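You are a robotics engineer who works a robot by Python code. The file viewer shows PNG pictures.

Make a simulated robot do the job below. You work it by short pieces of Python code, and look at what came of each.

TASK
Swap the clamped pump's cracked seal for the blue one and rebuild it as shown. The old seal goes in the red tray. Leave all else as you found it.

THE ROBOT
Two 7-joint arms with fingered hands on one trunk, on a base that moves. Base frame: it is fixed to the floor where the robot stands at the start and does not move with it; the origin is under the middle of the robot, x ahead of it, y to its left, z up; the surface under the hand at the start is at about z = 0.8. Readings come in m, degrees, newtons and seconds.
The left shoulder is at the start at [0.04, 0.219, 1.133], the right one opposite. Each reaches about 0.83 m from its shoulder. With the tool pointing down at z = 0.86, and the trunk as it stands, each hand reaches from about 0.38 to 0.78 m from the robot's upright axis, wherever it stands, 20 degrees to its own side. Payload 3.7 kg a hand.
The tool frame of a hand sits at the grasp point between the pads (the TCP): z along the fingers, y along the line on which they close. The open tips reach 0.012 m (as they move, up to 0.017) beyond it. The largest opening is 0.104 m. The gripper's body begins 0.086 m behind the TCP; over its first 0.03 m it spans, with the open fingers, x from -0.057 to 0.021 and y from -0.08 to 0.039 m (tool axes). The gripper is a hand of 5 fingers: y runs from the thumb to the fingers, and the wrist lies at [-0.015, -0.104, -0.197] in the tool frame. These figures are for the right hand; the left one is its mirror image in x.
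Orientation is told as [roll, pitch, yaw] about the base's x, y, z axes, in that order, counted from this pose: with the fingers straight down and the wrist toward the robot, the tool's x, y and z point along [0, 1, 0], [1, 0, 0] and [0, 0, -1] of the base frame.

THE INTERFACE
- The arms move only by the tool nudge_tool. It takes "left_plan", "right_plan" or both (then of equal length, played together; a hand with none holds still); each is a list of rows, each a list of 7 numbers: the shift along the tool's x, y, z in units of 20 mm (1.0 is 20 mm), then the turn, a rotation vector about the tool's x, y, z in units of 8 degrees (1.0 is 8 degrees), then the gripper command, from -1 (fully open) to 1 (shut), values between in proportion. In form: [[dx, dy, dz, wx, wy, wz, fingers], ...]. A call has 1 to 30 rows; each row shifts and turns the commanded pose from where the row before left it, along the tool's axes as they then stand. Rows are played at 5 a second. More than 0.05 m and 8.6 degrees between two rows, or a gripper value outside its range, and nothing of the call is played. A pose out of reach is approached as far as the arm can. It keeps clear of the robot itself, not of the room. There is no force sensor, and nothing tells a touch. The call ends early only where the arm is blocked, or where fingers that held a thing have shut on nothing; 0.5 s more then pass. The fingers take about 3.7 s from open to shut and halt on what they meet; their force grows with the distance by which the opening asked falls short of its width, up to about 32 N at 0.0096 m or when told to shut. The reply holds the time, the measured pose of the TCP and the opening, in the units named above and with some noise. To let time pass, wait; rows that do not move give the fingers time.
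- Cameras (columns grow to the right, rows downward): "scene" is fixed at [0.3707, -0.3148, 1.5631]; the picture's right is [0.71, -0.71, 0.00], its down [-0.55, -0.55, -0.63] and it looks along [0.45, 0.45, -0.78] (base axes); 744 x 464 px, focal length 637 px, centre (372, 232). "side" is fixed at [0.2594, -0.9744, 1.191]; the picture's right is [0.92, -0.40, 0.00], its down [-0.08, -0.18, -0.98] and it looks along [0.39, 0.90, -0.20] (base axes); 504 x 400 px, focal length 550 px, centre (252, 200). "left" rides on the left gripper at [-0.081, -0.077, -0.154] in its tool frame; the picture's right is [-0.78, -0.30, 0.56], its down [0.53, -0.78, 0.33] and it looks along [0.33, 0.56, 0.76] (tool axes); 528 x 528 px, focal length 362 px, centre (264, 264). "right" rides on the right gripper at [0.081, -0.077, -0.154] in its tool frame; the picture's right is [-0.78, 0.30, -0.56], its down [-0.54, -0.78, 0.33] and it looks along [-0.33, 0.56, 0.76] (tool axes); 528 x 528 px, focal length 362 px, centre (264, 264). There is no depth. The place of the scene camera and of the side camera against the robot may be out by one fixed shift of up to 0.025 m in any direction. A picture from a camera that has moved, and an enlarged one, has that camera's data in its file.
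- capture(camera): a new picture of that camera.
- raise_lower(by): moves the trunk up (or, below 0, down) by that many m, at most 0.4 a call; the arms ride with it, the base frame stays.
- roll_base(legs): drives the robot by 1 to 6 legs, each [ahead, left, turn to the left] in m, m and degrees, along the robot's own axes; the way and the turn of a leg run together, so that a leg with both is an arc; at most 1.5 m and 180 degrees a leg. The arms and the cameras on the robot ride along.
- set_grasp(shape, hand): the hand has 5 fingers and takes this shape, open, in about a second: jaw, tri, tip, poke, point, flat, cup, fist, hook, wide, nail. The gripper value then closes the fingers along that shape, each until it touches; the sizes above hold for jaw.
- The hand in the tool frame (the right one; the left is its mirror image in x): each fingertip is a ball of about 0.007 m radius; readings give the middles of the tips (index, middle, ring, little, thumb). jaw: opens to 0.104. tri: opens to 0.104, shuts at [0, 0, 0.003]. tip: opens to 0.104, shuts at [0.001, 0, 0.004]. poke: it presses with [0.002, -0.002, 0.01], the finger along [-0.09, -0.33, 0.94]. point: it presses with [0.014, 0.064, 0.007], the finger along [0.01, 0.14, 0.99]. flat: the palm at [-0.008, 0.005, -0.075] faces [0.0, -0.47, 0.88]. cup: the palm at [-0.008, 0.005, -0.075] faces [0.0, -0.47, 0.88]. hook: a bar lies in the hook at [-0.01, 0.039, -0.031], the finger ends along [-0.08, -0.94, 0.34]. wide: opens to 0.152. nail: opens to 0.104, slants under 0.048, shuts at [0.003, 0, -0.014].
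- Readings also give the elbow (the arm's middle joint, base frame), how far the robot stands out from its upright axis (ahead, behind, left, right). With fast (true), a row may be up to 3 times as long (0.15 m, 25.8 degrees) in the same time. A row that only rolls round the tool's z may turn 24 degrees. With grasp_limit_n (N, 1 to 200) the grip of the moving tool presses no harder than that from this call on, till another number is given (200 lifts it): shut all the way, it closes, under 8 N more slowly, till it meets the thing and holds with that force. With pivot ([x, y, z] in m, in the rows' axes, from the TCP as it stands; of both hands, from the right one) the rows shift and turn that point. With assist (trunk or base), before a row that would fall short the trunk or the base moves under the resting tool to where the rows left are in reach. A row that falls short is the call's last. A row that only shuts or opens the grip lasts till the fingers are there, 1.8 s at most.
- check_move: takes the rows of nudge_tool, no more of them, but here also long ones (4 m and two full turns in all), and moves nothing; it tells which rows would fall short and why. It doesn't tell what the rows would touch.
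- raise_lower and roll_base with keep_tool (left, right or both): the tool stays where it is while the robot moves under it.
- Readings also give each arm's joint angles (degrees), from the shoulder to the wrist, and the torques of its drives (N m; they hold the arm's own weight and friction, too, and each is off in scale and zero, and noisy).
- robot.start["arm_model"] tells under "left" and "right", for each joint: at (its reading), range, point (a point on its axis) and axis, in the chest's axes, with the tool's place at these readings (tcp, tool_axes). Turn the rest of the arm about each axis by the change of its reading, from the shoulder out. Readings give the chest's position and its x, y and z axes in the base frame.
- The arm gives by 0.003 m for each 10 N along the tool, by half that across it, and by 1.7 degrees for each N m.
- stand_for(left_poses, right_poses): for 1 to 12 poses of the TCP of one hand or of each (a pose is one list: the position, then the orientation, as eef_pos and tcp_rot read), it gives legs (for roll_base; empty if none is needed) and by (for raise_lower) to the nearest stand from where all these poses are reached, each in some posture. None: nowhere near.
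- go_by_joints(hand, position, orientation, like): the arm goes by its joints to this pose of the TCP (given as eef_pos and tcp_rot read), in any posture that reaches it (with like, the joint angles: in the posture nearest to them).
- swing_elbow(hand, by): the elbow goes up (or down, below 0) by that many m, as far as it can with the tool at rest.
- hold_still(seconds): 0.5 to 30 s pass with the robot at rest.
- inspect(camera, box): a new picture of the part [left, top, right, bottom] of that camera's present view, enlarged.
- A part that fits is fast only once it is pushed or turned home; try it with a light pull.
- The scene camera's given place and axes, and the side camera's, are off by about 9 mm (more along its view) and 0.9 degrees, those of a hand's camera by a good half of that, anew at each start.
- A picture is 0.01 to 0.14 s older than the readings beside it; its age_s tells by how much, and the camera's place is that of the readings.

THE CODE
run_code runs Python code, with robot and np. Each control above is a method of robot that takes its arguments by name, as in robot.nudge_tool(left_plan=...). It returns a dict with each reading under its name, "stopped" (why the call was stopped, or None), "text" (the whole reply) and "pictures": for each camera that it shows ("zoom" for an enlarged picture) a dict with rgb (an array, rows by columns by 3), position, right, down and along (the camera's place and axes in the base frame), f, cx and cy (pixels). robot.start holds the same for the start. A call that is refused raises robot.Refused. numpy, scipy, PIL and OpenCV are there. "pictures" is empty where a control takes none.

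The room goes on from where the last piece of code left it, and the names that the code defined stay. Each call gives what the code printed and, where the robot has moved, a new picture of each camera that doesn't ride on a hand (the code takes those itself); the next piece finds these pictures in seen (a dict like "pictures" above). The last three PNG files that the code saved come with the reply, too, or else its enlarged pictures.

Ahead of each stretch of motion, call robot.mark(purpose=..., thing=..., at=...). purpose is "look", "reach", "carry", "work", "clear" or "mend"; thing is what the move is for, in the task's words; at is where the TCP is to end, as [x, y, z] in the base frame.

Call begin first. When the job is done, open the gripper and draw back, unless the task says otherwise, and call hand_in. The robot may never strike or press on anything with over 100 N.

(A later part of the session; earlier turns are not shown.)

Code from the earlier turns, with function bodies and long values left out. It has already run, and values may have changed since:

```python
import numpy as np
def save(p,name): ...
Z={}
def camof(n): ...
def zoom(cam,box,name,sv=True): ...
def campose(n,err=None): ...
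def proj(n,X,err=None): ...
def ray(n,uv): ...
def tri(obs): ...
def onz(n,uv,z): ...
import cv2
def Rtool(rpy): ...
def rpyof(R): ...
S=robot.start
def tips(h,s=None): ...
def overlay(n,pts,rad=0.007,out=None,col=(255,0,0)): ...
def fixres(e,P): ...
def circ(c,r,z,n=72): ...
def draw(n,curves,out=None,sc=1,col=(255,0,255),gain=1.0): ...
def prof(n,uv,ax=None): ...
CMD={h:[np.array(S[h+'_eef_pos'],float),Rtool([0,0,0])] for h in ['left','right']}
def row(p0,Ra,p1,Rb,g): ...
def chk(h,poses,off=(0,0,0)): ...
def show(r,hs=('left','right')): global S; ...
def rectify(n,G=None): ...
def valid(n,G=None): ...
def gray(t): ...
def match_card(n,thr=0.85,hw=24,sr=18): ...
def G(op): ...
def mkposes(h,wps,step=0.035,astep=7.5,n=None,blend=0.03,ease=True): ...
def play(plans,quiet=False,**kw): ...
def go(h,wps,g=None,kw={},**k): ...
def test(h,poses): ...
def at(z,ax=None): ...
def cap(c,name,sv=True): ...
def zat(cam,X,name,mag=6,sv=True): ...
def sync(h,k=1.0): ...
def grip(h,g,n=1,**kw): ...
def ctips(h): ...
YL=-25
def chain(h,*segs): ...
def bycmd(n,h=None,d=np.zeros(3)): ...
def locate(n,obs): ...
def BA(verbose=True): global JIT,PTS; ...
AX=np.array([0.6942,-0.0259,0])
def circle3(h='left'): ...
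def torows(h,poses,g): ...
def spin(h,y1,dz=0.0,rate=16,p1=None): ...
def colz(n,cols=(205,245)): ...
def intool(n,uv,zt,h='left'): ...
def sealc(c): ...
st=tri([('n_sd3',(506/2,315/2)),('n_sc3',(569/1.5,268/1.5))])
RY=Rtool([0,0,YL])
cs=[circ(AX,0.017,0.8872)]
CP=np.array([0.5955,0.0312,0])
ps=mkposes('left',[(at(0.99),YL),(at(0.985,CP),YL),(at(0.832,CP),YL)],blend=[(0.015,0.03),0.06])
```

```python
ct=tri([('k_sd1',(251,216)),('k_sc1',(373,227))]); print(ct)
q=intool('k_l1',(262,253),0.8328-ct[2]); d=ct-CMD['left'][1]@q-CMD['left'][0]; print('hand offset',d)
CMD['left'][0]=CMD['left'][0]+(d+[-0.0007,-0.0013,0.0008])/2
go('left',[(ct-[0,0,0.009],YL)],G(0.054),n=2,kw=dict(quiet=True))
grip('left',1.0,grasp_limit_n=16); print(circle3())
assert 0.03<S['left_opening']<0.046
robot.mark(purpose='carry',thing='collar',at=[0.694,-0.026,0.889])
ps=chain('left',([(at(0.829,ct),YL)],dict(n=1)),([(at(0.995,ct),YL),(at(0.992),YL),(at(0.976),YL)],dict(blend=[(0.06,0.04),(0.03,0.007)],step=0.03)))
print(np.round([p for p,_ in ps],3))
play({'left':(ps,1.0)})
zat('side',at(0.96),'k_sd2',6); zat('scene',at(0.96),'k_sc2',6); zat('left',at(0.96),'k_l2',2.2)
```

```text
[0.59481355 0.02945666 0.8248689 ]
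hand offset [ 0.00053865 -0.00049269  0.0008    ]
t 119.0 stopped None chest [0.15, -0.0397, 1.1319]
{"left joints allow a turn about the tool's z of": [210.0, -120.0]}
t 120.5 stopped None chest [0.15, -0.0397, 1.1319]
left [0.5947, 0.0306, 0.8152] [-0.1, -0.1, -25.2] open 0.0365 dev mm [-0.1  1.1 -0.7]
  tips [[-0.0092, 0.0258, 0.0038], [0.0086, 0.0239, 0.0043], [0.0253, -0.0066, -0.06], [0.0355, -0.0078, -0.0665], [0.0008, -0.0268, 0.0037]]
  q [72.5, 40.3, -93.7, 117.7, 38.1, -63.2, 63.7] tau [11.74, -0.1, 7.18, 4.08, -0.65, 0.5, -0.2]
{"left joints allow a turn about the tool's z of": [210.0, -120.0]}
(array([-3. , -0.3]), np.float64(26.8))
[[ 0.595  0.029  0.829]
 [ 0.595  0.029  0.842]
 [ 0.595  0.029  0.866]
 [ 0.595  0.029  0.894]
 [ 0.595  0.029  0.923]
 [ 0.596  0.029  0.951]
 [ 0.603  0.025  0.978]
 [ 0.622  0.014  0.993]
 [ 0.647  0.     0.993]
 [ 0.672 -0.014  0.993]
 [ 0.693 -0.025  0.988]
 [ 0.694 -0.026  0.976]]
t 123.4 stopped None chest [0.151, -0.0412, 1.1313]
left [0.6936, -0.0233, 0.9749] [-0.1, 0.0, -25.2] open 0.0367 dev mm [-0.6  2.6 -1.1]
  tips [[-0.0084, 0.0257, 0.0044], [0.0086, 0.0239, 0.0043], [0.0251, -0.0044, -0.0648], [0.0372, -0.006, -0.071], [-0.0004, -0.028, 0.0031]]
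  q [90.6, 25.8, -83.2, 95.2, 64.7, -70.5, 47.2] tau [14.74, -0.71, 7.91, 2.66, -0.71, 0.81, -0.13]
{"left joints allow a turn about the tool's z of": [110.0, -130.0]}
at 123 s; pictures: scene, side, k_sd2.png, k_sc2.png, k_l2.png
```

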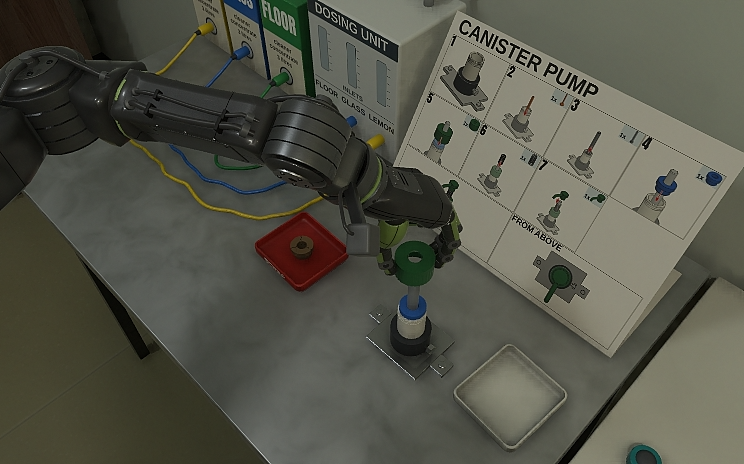

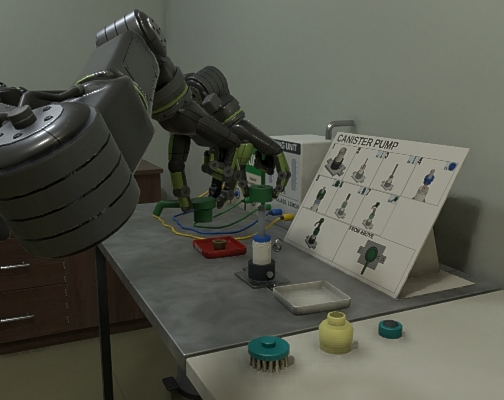

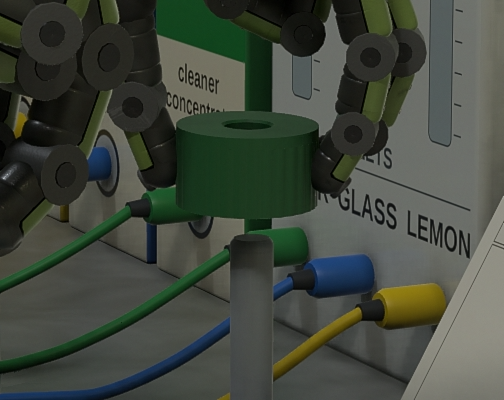

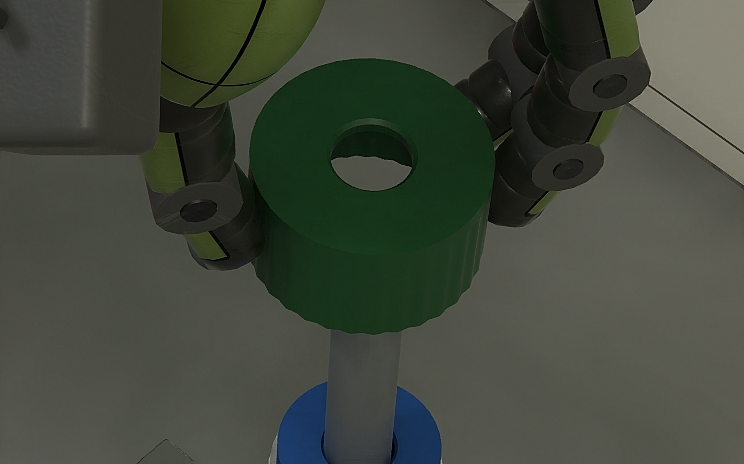

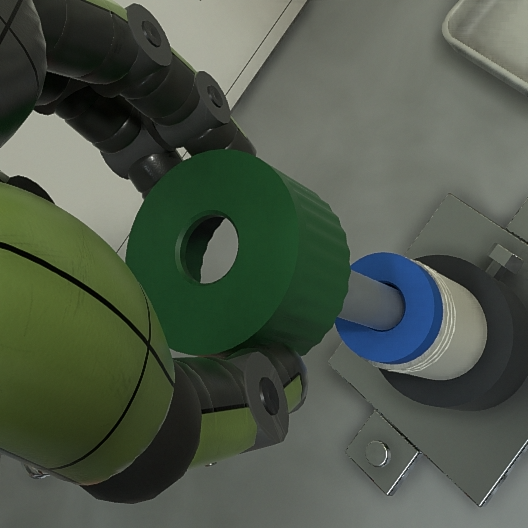

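```python
ct=tri([('k_sd2',(247,124)),('k_sc2',(373,154))]); print(ct,ct-CMD['left'][0],'in tool',intool('k_l2',(208,248),-0.009))
def colc(c): return [circ(c,0.023,c[2]),circ(c,0.023,c[2]-0.0255)]
cs=colc(ct)+[circ(AX,0.0055,0.948),circ(AX,0.017,0.8872)]; draw('k_sd2',cs,sc=2,gain=1.8); draw('k_sc2',cs,sc=1.5,gain=1.8)
draw('top_sd',colc(at(0.8903))+[circ(AX,0.0228,0.86005)],sc=2,gain=1.8)
```

```text
[ 0.69309138 -0.02524144  0.98541199] [-0.00110862  0.00065856  0.00941199] in tool [-0.00203783 -0.00029916 -0.009     ]
at 123 s; pictures: k_sd2.png, k_sc2.png, top_sd.png
```

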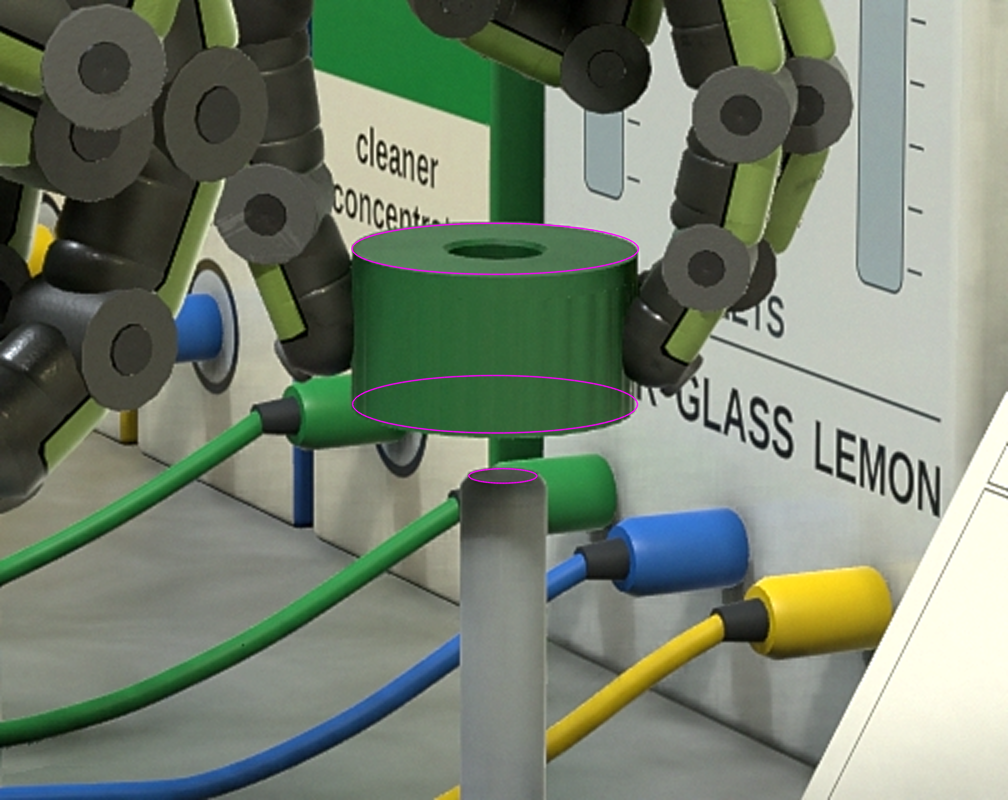

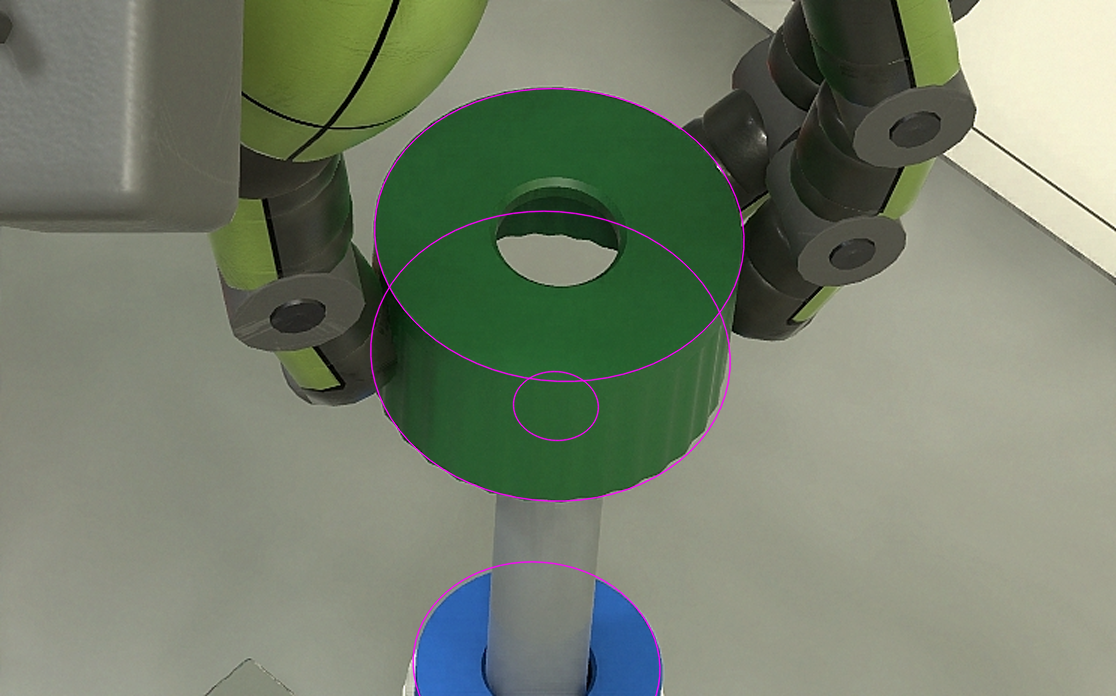

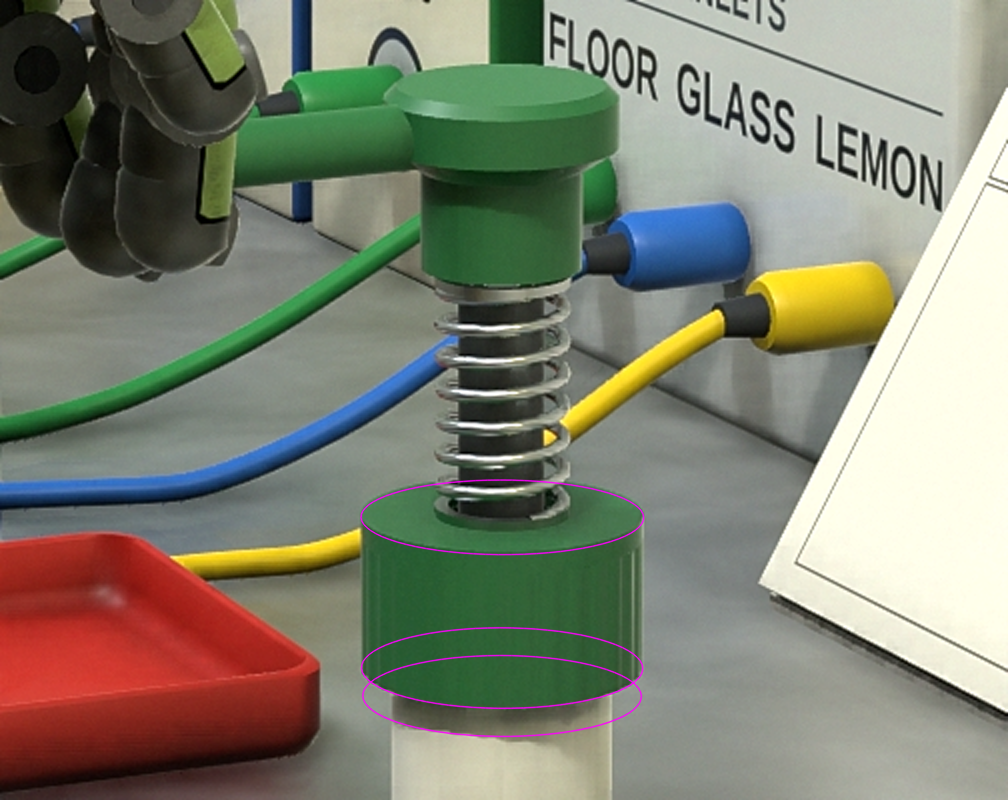

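```python
CMD['left'][0]=ct-[0,0,0.0094]; CMD['left'][1]=Rtool([-0.1,-0.05,-25.2])
PV=[-0.0018,-0.0004,0.0]
ps=[(at(z),RY) for z in (0.971,0.961,0.951,0.944,0.938)]+[(at(z),Rtool([0,0,y])) for z,y in zip(np.linspace(0.934,0.899,13),np.linspace(-20,80,13))]
print(test('left',ps))
play({'left':(ps,1.0)},pivot=PV)
zat('side',at(0.87),'k_sd3',6); zat('scene',at(0.89),'k_sc3',6); zat('left',at(0.88),'k_l3',2.0)
cs=colc(CMD['left'][0]+[0,0,0.0094]); draw('k_sd3',cs,sc=2,gain=1.8); draw('k_sc3',cs,sc=1.5,gain=1.8)
```

```text
every row is in reach
t 127.5 stopped None chest [0.1501, -0.0422, 1.1301]
left [0.6924, -0.0271, 0.899] [0.0, -0.1, 80.0] open 0.0364 dev mm [-1.8 -1.2  0. ]
  tips [[-0.0084, 0.0257, 0.0044], [0.0086, 0.0239, 0.0043], [0.0252, -0.0043, -0.0656], [0.0372, -0.006, -0.071], [0.0008, -0.0264, 0.0034]]
  q [89.8, -7.1, -97.7, 54.9, 70.3, -112.4, 138.1] tau [16.14, -0.64, 5.45, 2.24, -0.66, -0.36, -0.23]
{"left joints allow a turn about the tool's z of": [220.0, -30.0]}
at 127 s; pictures: scene, side, k_l3.png, k_sd3.png, k_sc3.png
```

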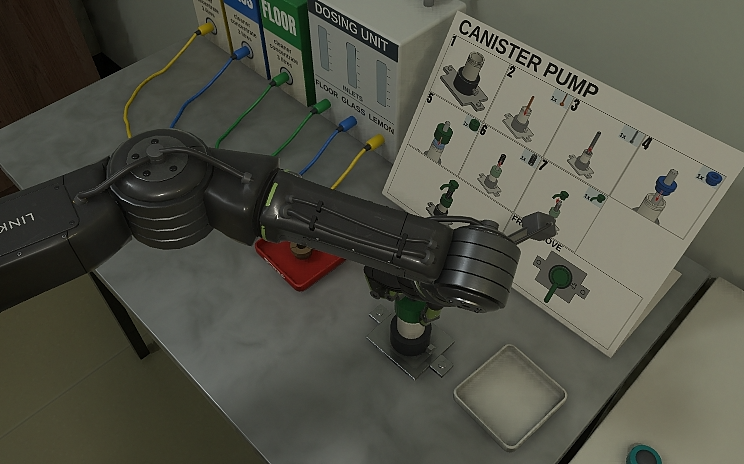

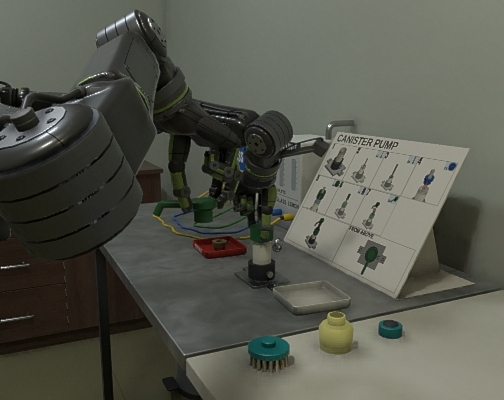

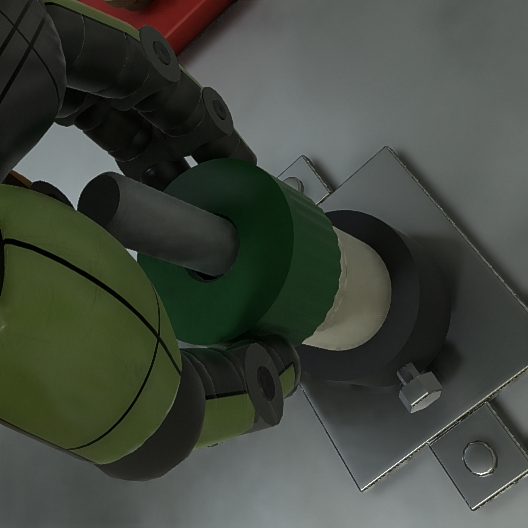

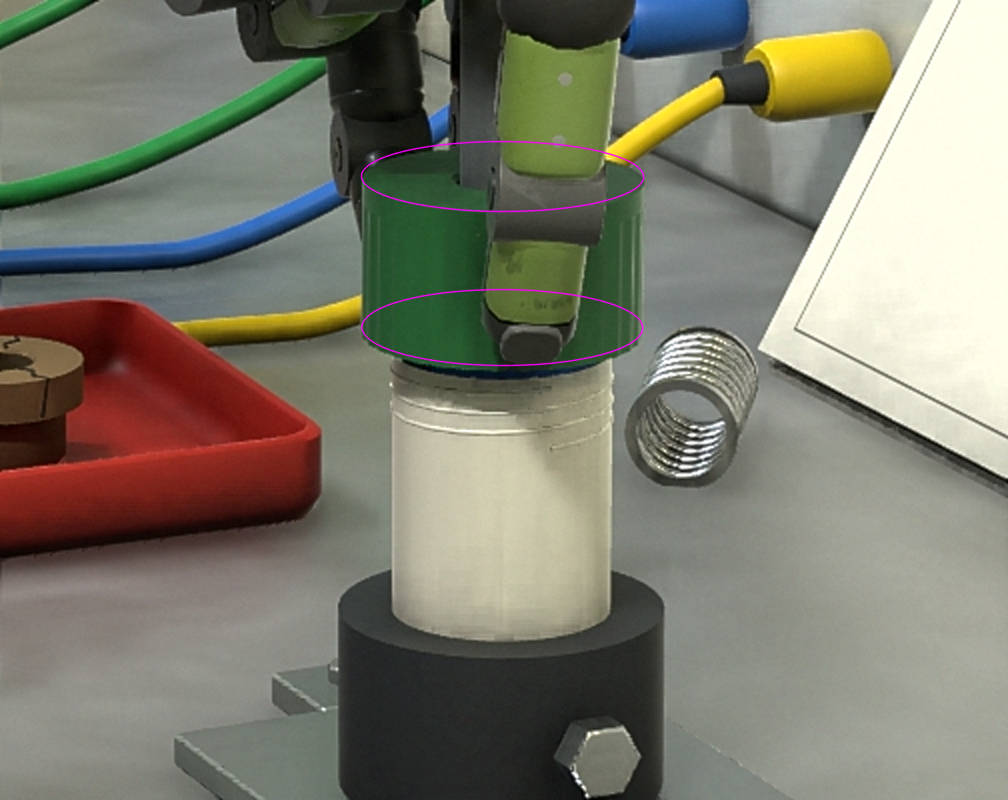

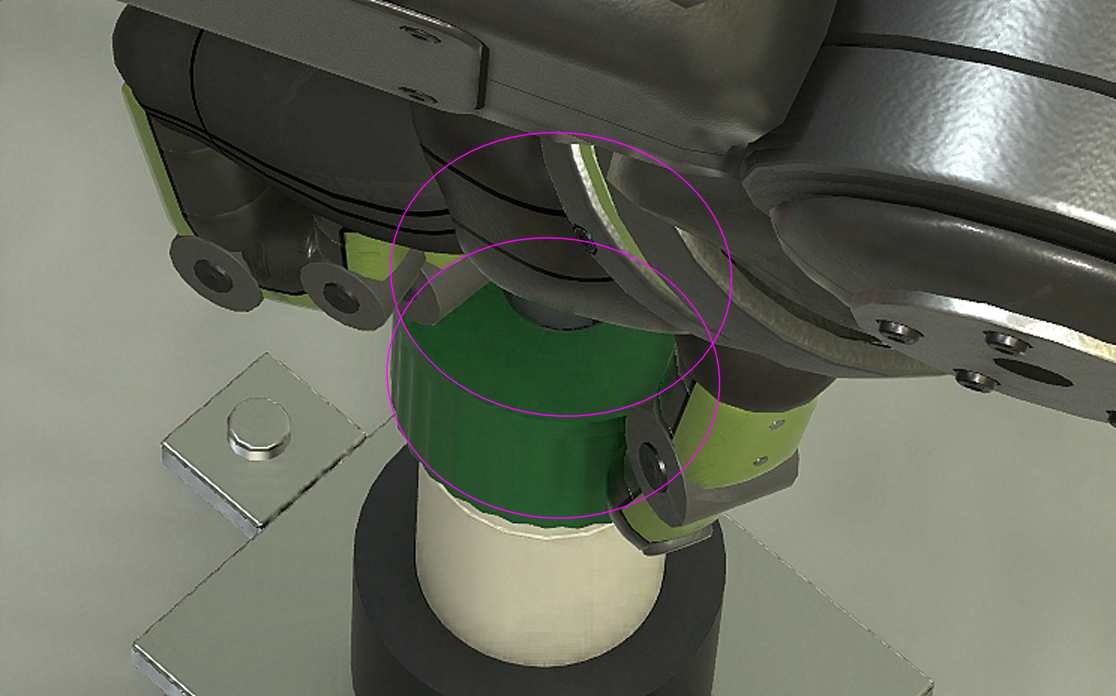

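```python
def colb(n,cols=(203,235)):
    im=Z[n]['rgb'].astype(float); gr=(im[...,1]-im[...,0])/(im.sum(2)+1); out=[]
    for u in range(*cols):
        v=int(proj(n,at(0.85)-0.023*np.array([0.417,0.909,0]))[1]); c=gr[:,u]
        while c[v]<0.14: v-=1
        vv=v+0.5+(c[v]-0.14)/(c[v]-c[v+1])
        o,d=ray(n,(u+.5,vv)); w=o[:2]-AX[:2]; A=d[:2]@d[:2]; B=w@d[:2]; t=(-B-np.sqrt(B*B-A*(w@w-0.0228**2)))/A
        out.append((o+t*d)[2])
    return round(float(np.median(out)),5)
print('tight',colb('top_sd'),colb('c_sd2'),'874deg',colb('c_sd15'),'now',colb('k_sd3'))
CMD['left'][0]=CMD['left'][0]+[-0.0002,-0.0007,-0.0008]
R80=Rtool([0,0,80])
play({'left':([(at(z),R80) for z in (0.896,0.893,0.890,0.8875)],1.0)},pivot=PV)
zat('side',at(0.87),'k_sd4',6); zat('left',at(0.88),'k_l4',2.5); print(colb('k_sd4'))
```

```text
tight 0.86465 0.86488 874deg 0.87255 now 0.88096
t 128.7 stopped None chest [0.1501, -0.042, 1.1302]
left [0.6917, -0.0274, 0.8905] [0.1, -0.4, 79.8] open 0.0361 dev mm [-2.5 -1.5  3. ]
  tips [[-0.0078, 0.0256, 0.0037], [0.0086, 0.0239, 0.0043], [0.0252, -0.0043, -0.0656], [0.0372, -0.006, -0.071], [0.0008, -0.0264, 0.0034]]
  q [88.8, -7.3, -98.0, 54.3, 69.5, -111.7, 138.1] tau [14.48, -1.72, 4.86, 1.98, -0.52, 0.19, -0.2]
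{"left joints allow a turn about the tool's z of": [220.0, -30.0]}
0.87294
at 129 s; pictures: scene, side, k_sd4.png, k_l4.png
```

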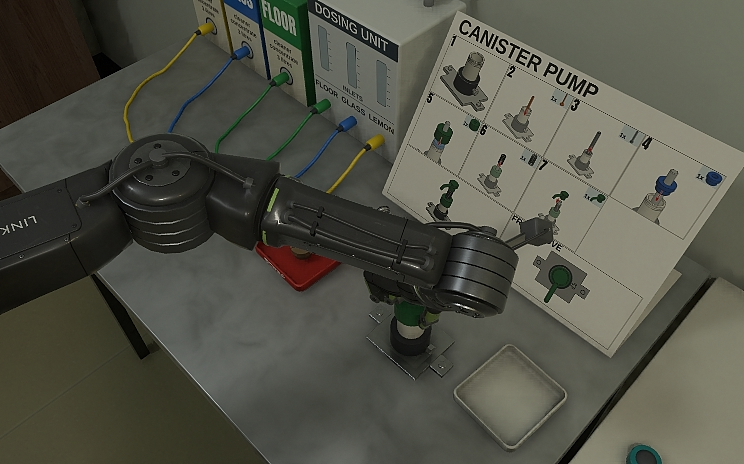

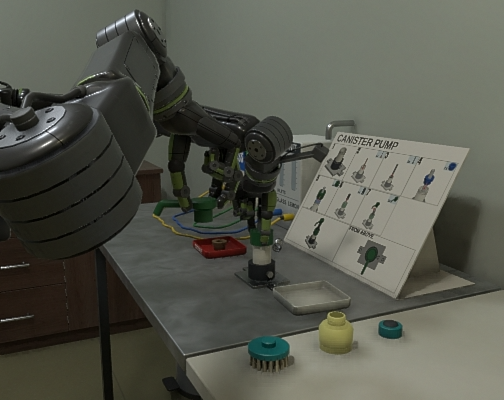

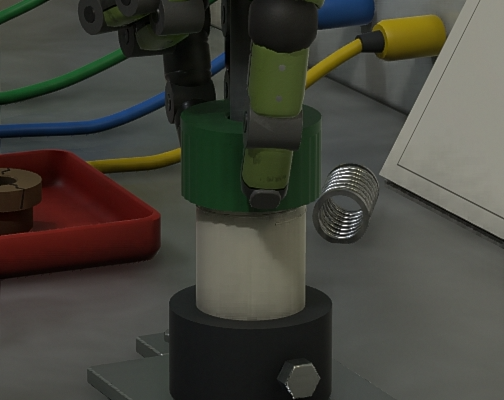

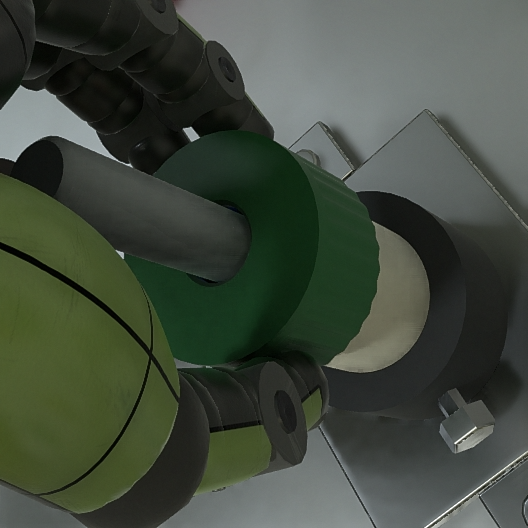

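```python
robot.mark(purpose='work',thing='collar',at=[0.694,-0.026,0.881])
ps=spin('left',-120,-0.0012,rate=16); print(test('left',ps))
play({'left':(ps,1.0)},pivot=PV)
zat('side',at(0.87),'k_sd5',6); zat('left',at(0.88),'k_l5',2.5); print(colb('k_sd5',(186,200)))
```

```text
every row is in reach
t 132.0 stopped None chest [0.1517, -0.0412, 1.1344]
left [0.696, -0.0281, 0.8881] [0.1, 0.0, -119.9] open 0.0365 dev mm [ 1.8 -2.2  1.8]
  tips [[-0.0082, 0.0251, 0.0036], [0.0092, 0.0247, 0.0025], [0.0252, -0.0043, -0.0656], [0.0372, -0.006, -0.071], [0.0015, -0.0273, 0.0032]]
  q [82.7, 7.6, -83.1, 41.8, 117.9, -86.3, -88.0] tau [17.99, -0.82, 5.33, 3.45, 0.48, 0.13, -0.12]
{"left joints allow a turn about the tool's z of": [10.0, -220.0]}
0.87131
at 132 s; pictures: scene, side, k_sd5.png, k_l5.png
```

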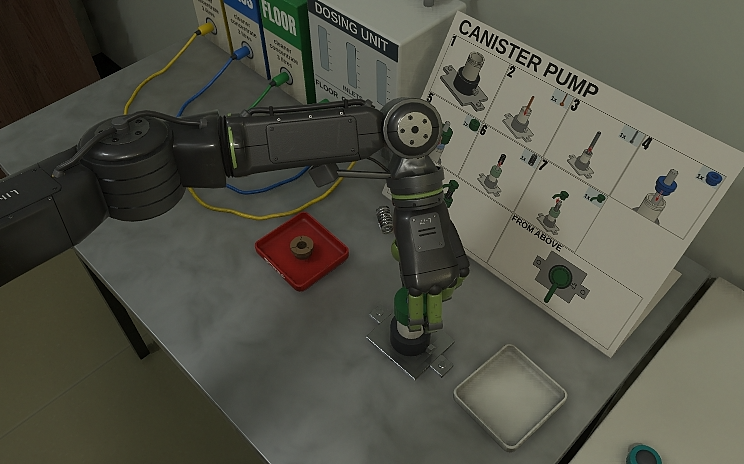

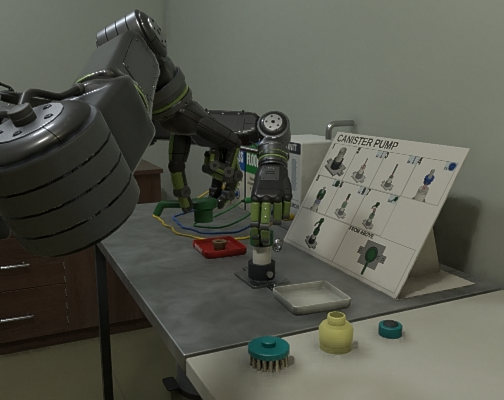

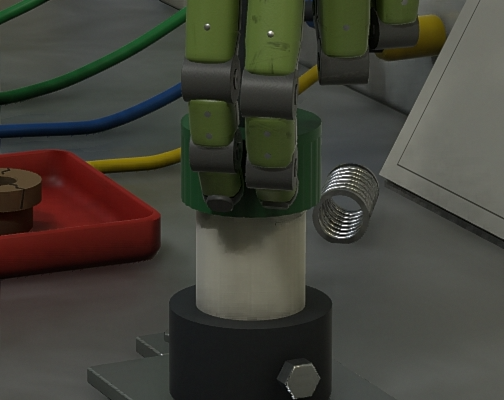

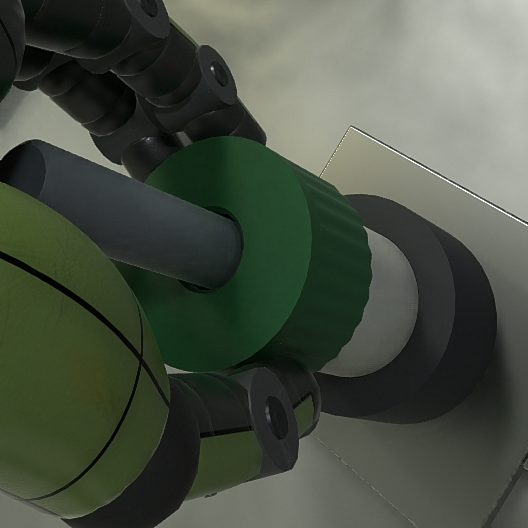

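```python
CMD['left'][0]=CMD['left'][0]-CMD['left'][1]@np.array(PV)+[0,-0.0005,0]
zb=0.87131
for k in range(3):
    grip('left',G(0.056),quiet=True)
    play({'left':(spin('left',82,rate=22,p1=at(zb+0.0255-0.009)),G(0.056))},quiet=True)
    r=grip('left',1.0,quiet=True); print(circle3(),r['left_opening'])
    r=play({'left':(spin('left',-120,-0.0019,rate=18),1.0)})
    zat('side',at(0.87),'k_sd6',6); z=colb('k_sd6',(186,200)); print('bottom',z,z-zb)
    ok=abs(z-zb+0.0017)<0.0006 and not r['stopped']; zb=z
    if not ok: break
zat('left',at(0.88),'k_l6',2.5)
```

```text
t 133.5 stopped None chest [0.1516, -0.0409, 1.1344]
{"left joints allow a turn about the tool's z of": [10.0, -220.0]}
t 136.5 stopped None chest [0.1503, -0.0407, 1.1294]
{"left joints allow a turn about the tool's z of": [220.0, -20.0]}
t 138.0 stopped None chest [0.1503, -0.0411, 1.1294]
{"left joints allow a turn about the tool's z of": [220.0, -20.0]}
(array([0.9, 0.2]), np.float64(27.0)) 0.0374
t 141.1 stopped None chest [0.152, -0.0419, 1.1349]
left [0.6935, -0.0262, 0.8866] [-0.2, -0.3, -120.1] open 0.0362 dev mm [-0.7 -0.3  0.7]
  tips [[-0.008, 0.0257, 0.0039], [0.0089, 0.026, 0.0036], [0.0252, -0.004, -0.0657], [0.0368, -0.0067, -0.0711], [0.0004, -0.0266, 0.0024]]
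  q [82.2, 7.8, -82.2, 41.9, 117.2, -86.9, -88.1] tau [18.15, -0.69, 5.15, 3.46, 0.32, 0.19, -0.17]
{"left joints allow a turn about the tool's z of": [10.0, -230.0]}
bottom 0.86944 -0.0018700000000000383
t 142.4 stopped None chest [0.152, -0.0414, 1.1349]
{"left joints allow a turn about the tool's z of": [10.0, -230.0]}
t 145.2 stopped None chest [0.1519, -0.0423, 1.1354]
{"left joints allow a turn about the tool's z of": [220.0, -20.0]}
t 146.7 stopped None chest [0.152, -0.0418, 1.1354]
{"left joints allow a turn about the tool's z of": [220.0, -20.0]}
(array([2.4, 0. ]), np.float64(27.6)) 0.0373
t 149.8 stopped None chest [0.1515, -0.042, 1.135]
left [0.6946, -0.0271, 0.8847] [0.3, 0.0, -120.1] open 0.0355 dev mm [ 0.4 -1.2  0.7]
  tips [[-0.0092, 0.0251, 0.0035], [0.0091, 0.0268, 0.0044], [0.026, -0.005, -0.0648], [0.037, -0.0065, -0.0698], [-0.0005, -0.0274, 0.0027]]
  q [81.9, 8.0, -81.9, 42.3, 116.5, -86.5, -88.1] tau [18.93, 0.23, 5.24, 2.59, -0.01, 0.34, -0.29]
{"left joints allow a turn about the tool's z of": [10.0, -230.0]}
bottom 0.8676 -0.0018399999999999528
t 151.1 stopped None chest [0.1521, -0.0414, 1.135]
{"left joints allow a turn about the tool's z of": [10.0, -230.0]}
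t 154.2 stopped None chest [0.1513, -0.0408, 1.1317]
{"left joints allow a turn about the tool's z of": [220.0, -20.0]}
t 156.4 stopped None chest [0.151, -0.041, 1.1317]
{"left joints allow a turn about the tool's z of": [210.0, -20.0]}
(array([-1.3, -0.7]), np.float64(27.0)) 0.0371
t 159.5 stopped None chest [0.1508, -0.0421, 1.1327]
left [0.6947, -0.0261, 0.884] [-0.1, -0.2, -120.0] open 0.036 dev mm [ 0.5 -0.2  1.8]
  tips [[-0.0097, 0.0261, 0.0038], [0.0091, 0.026, 0.0049], [0.0252, -0.005, -0.0665], [0.0375, -0.0061, -0.0699], [-0.0001, -0.0277, 0.004]]
  q [82.7, 7.9, -83.8, 41.7, 118.7, -86.2, -88.5] tau [19.03, -0.35, 5.41, 2.62, 0.4, -0.42, -0.17]
{"left joints allow a turn about the tool's z of": [10.0, -220.0]}
bottom 0.86574 -0.0018600000000000838
at 160 s; pictures: scene, side, k_sd6.png, k_l6.png
```

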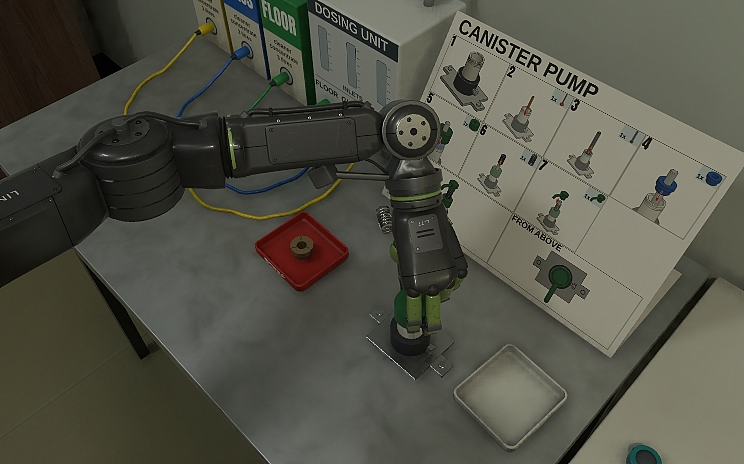

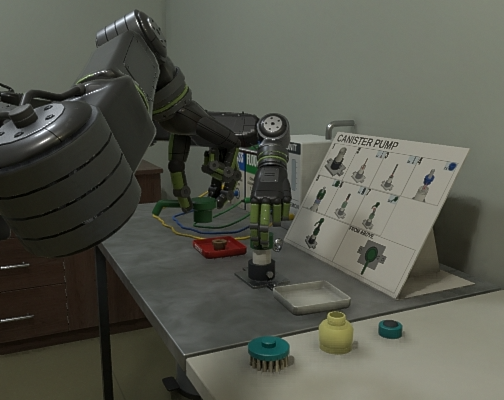

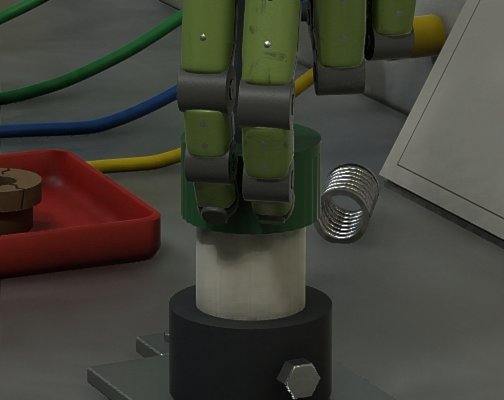

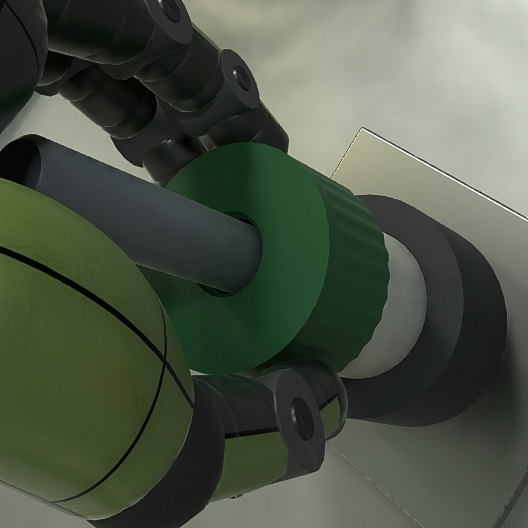

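```python
print('ref',colb('top_sd',(186,200)),colb('top_sd',(186,300)))
grip('left',G(0.056),quiet=True)
play({'left':(spin('left',65,rate=22,p1=at(zb+0.0255-0.0098)),G(0.056))},quiet=True)
r=grip('left',1.0,grasp_limit_n=200); print(circle3())
zat('left',at(0.875),'k_l7',3)
r=play({'left':(spin('left',-20,-0.0008,rate=14),1.0)})
zat('side',at(0.87),'k_sd8',6); print(colb('k_sd8',(186,300))); zat('left',at(0.875),'k_l8',3)
```

```text
ref 0.86491 0.86476
t 161.2 stopped None chest [0.1519, -0.0412, 1.1326]
{"left joints allow a turn about the tool's z of": [10.0, -220.0]}
t 164.0 stopped None chest [0.1527, -0.0426, 1.1341]
{"left joints allow a turn about the tool's z of": [200.0, -40.0]}
t 166.1 stopped None chest [0.1514, -0.0427, 1.1348]
left [0.6951, -0.0266, 0.8829] [0.0, 0.1, 65.1] open 0.0319 dev mm [ 0.9 -0.7  1.5]
  tips [[-0.0097, 0.0241, 0.0036], [0.0089, 0.0246, 0.0043], [0.0251, -0.0066, -0.0645], [0.037, -0.0054, -0.0696], [-0.0001, -0.0266, 0.0031]]
  q [87.0, -2.3, -96.2, 65.0, 62.1, -107.9, 129.6] tau [15.62, 0.08, 5.53, 2.01, -0.95, -0.61, -0.23]
{"left joints allow a turn about the tool's z of": [200.0, -40.0]}
(array([ 0.3, -0.3]), np.float64(26.3))
t 167.9 stopped None chest [0.1522, -0.041, 1.1332]
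left [0.6954, -0.0261, 0.8825] [0.3, 0.2, -20.1] open 0.0308 dev mm [ 1.2 -0.2  1.9]
  tips [[-0.0097, 0.0241, 0.0036], [0.0077, 0.0245, 0.0041], [0.025, -0.0043, -0.0659], [0.0366, -0.0046, -0.0716], [-0.0012, -0.0275, 0.0033]]
  q [90.6, 23.8, -100.5, 94.8, 56.6, -59.1, 62.9] tau [16.43, 0.42, 8.2, 1.65, -0.93, 0.23, -0.27]
{"left joints allow a turn about the tool's z of": [110.0, -120.0]}
0.86484
at 168 s; pictures: scene, side, k_l7.png, k_sd8.png, k_l8.png
```

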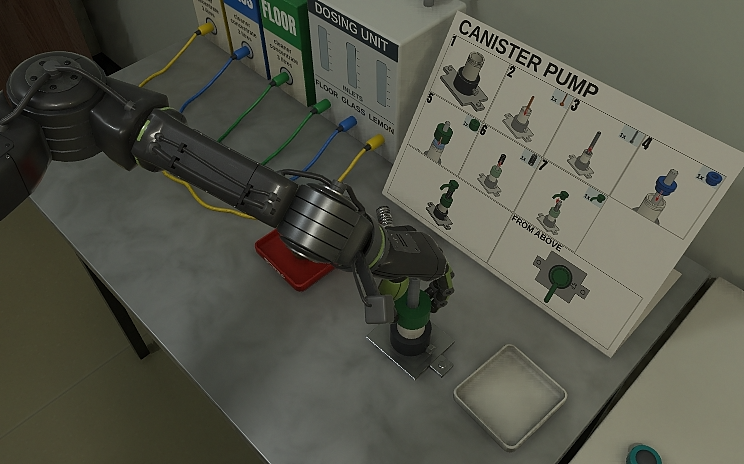

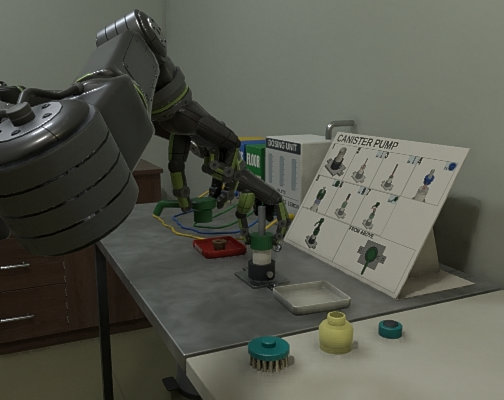

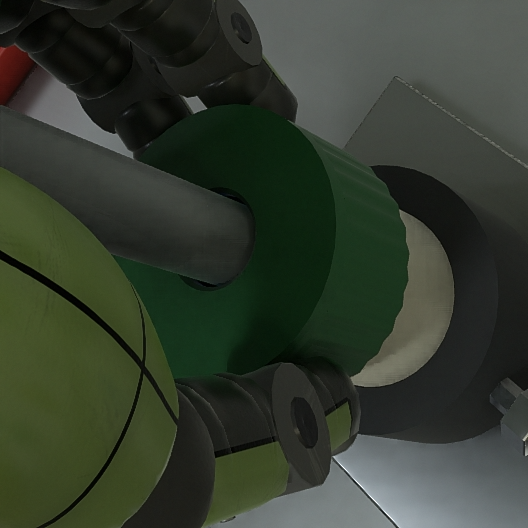

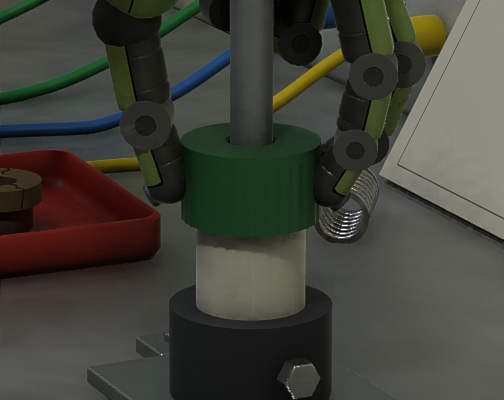

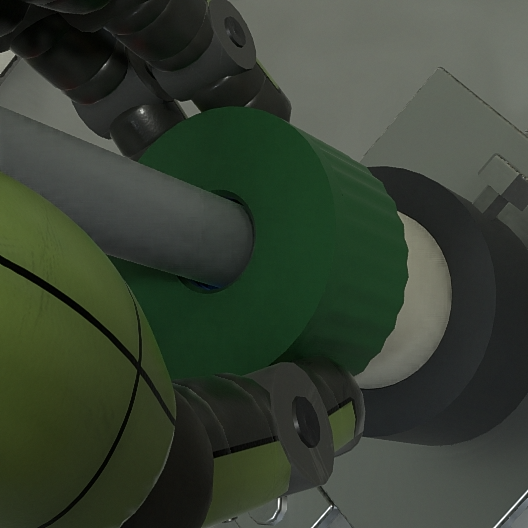

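```python
go('left',[(CMD['left'][0].copy(),-38)],1.0,n=4,ease=False)
zat('side',at(0.87),'k_sd9',6); print(colb('k_sd9',(186,280))); zat('left',at(0.875),'k_l9',3)
```

```text
t 169.0 stopped None chest [0.1521, -0.0411, 1.1332]
left [0.6954, -0.0263, 0.8824] [0.0, 0.3, -37.8] open 0.0306 dev mm [ 1.2 -0.4  1.8]
  tips [[-0.0097, 0.0241, 0.0036], [0.0077, 0.0245, 0.0041], [0.025, -0.0043, -0.0659], [0.0366, -0.0046, -0.0716], [-0.0012, -0.0275, 0.0033]]
  q [90.0, 26.6, -99.7, 91.9, 68.2, -48.7, 37.1] tau [16.05, 0.49, 8.82, 1.57, -0.8, 0.6, -0.3]
{"left joints allow a turn about the tool's z of": [100.0, -140.0]}
0.86463
at 169 s; pictures: scene, side, k_sd9.png, k_l9.png
```

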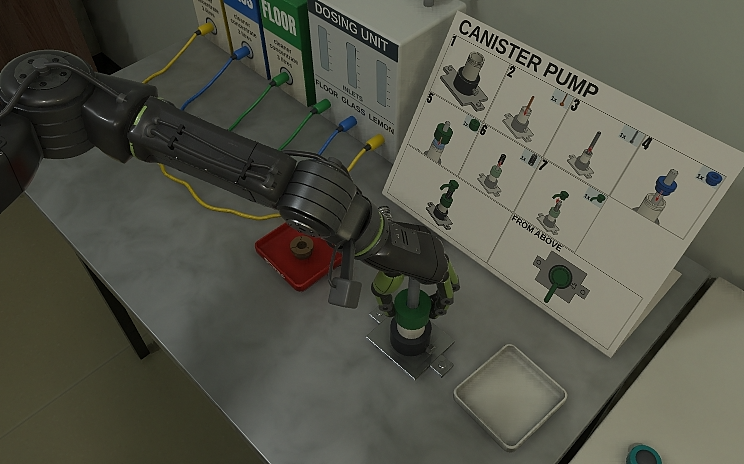

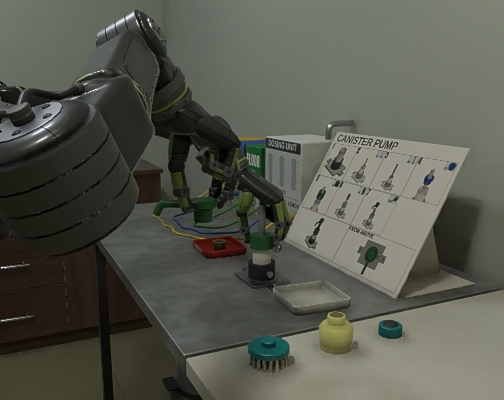

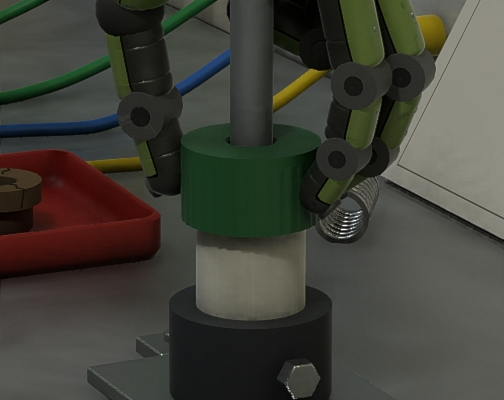

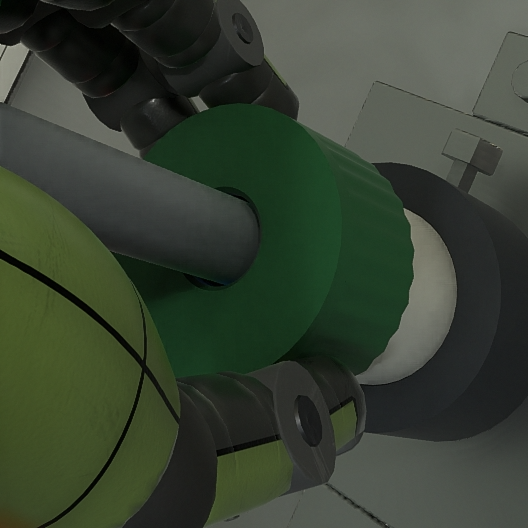

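```python
go('left',[(CMD['left'][0].copy(),-56)],1.0,n=4,ease=False)
zat('side',at(0.87),'k_sd10',6); print(colb('k_sd10',(186,270))); zat('left',at(0.875),'k_l10',3)
```

```text
t 170.1 stopped None chest [0.1523, -0.0413, 1.133]
left [0.6944, -0.0254, 0.8816] [0.1, 0.1, -55.4] open 0.0307 dev mm [0.2 0.5 1. ]
  tips [[-0.0087, 0.0245, 0.0038], [0.0076, 0.0236, 0.0037], [0.025, -0.0043, -0.0659], [0.0366, -0.0046, -0.0716], [-0.0039, -0.0276, 0.003]]
  q [88.6, 27.3, -97.7, 86.3, 86.0, -44.5, 5.1] tau [16.3, 0.13, 8.64, 2.31, -0.23, 0.58, -0.5]
{"left joints allow a turn about the tool's z of": [80.0, -160.0]}
0.86453
at 170 s; pictures: scene, side, k_sd10.png, k_l10.png
```

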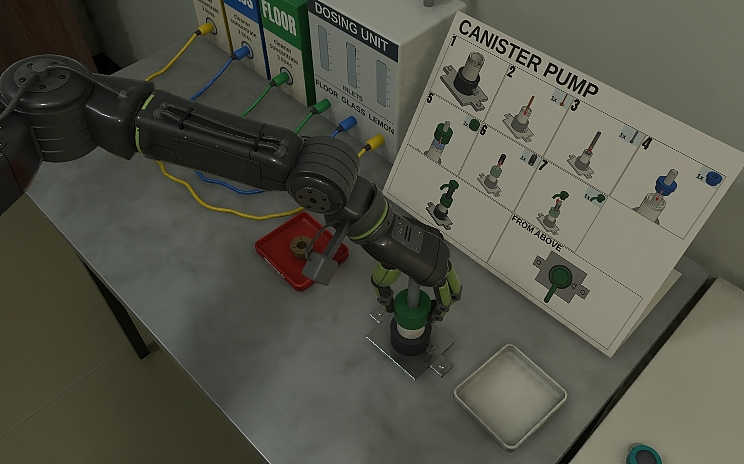

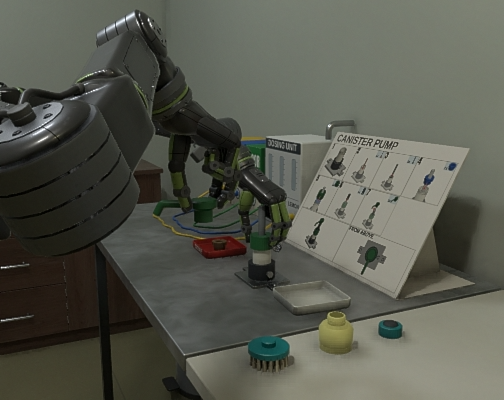

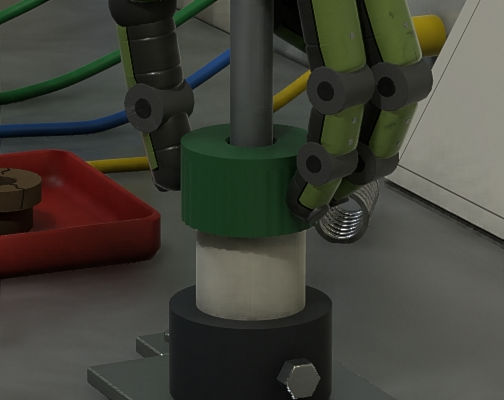

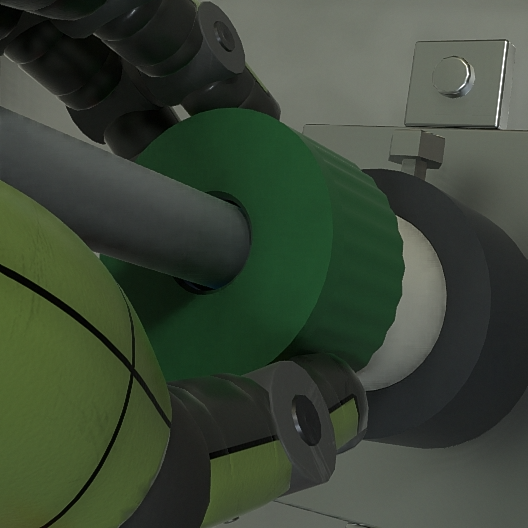

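```python
go('left',[(CMD['left'][0].copy(),-62)],1.0,n=2,ease=False)
zat('side',at(0.87),'k_sd11',6); print(colb('k_sd11',(186,270))); zat('left',at(0.875),'k_l11',3)
def knurl(n):
    a=Z[n]['rgb'][180:222,186:275,1].astype(float).mean(0); return a-cv2.GaussianBlur(a[None],(0,0),6)[0]
import itertools
for a,b in [('k_sd9','k_sd10'),('k_sd10','k_sd11')]:
    A,B=knurl(a),knurl(b); print(a,b,[round(float(np.corrcoef(A[30:80],B[30+s:80+s])[0,1]),2) for s in range(-8,9)])
```

```text
t 170.7 stopped None chest [0.1523, -0.0413, 1.133]
left [0.6953, -0.0247, 0.8814] [0.2, -0.1, -61.0] open 0.0308 dev mm [1.1 1.2 0.8]
  tips [[-0.009, 0.0265, 0.0033], [0.0086, 0.0248, 0.0043], [0.025, -0.0043, -0.0659], [0.0366, -0.0046, -0.0716], [-0.0039, -0.0276, 0.003]]
  q [87.2, 27.2, -95.6, 83.8, 91.5, -45.7, -5.8] tau [16.49, -0.62, 8.54, 2.61, -0.02, 0.47, -0.54]
{"left joints allow a turn about the tool's z of": [70.0, -170.0]}
0.86451
k_sd9 k_sd10 [-0.24, -0.28, -0.1, 0.1, 0.17, 0.27, 0.48, 0.67, 0.69, 0.28, 0.02, -0.14, -0.3, -0.45, -0.47, -0.36, -0.2]
k_sd10 k_sd11 [0.09, 0.13, 0.22, 0.33, 0.58, 0.66, 0.51, 0.3, 0.1, -0.14, -0.42, -0.63, -0.68, -0.55, -0.32, -0.09, 0.14]
at 171 s; pictures: scene, side, k_sd11.png, k_l11.png
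```

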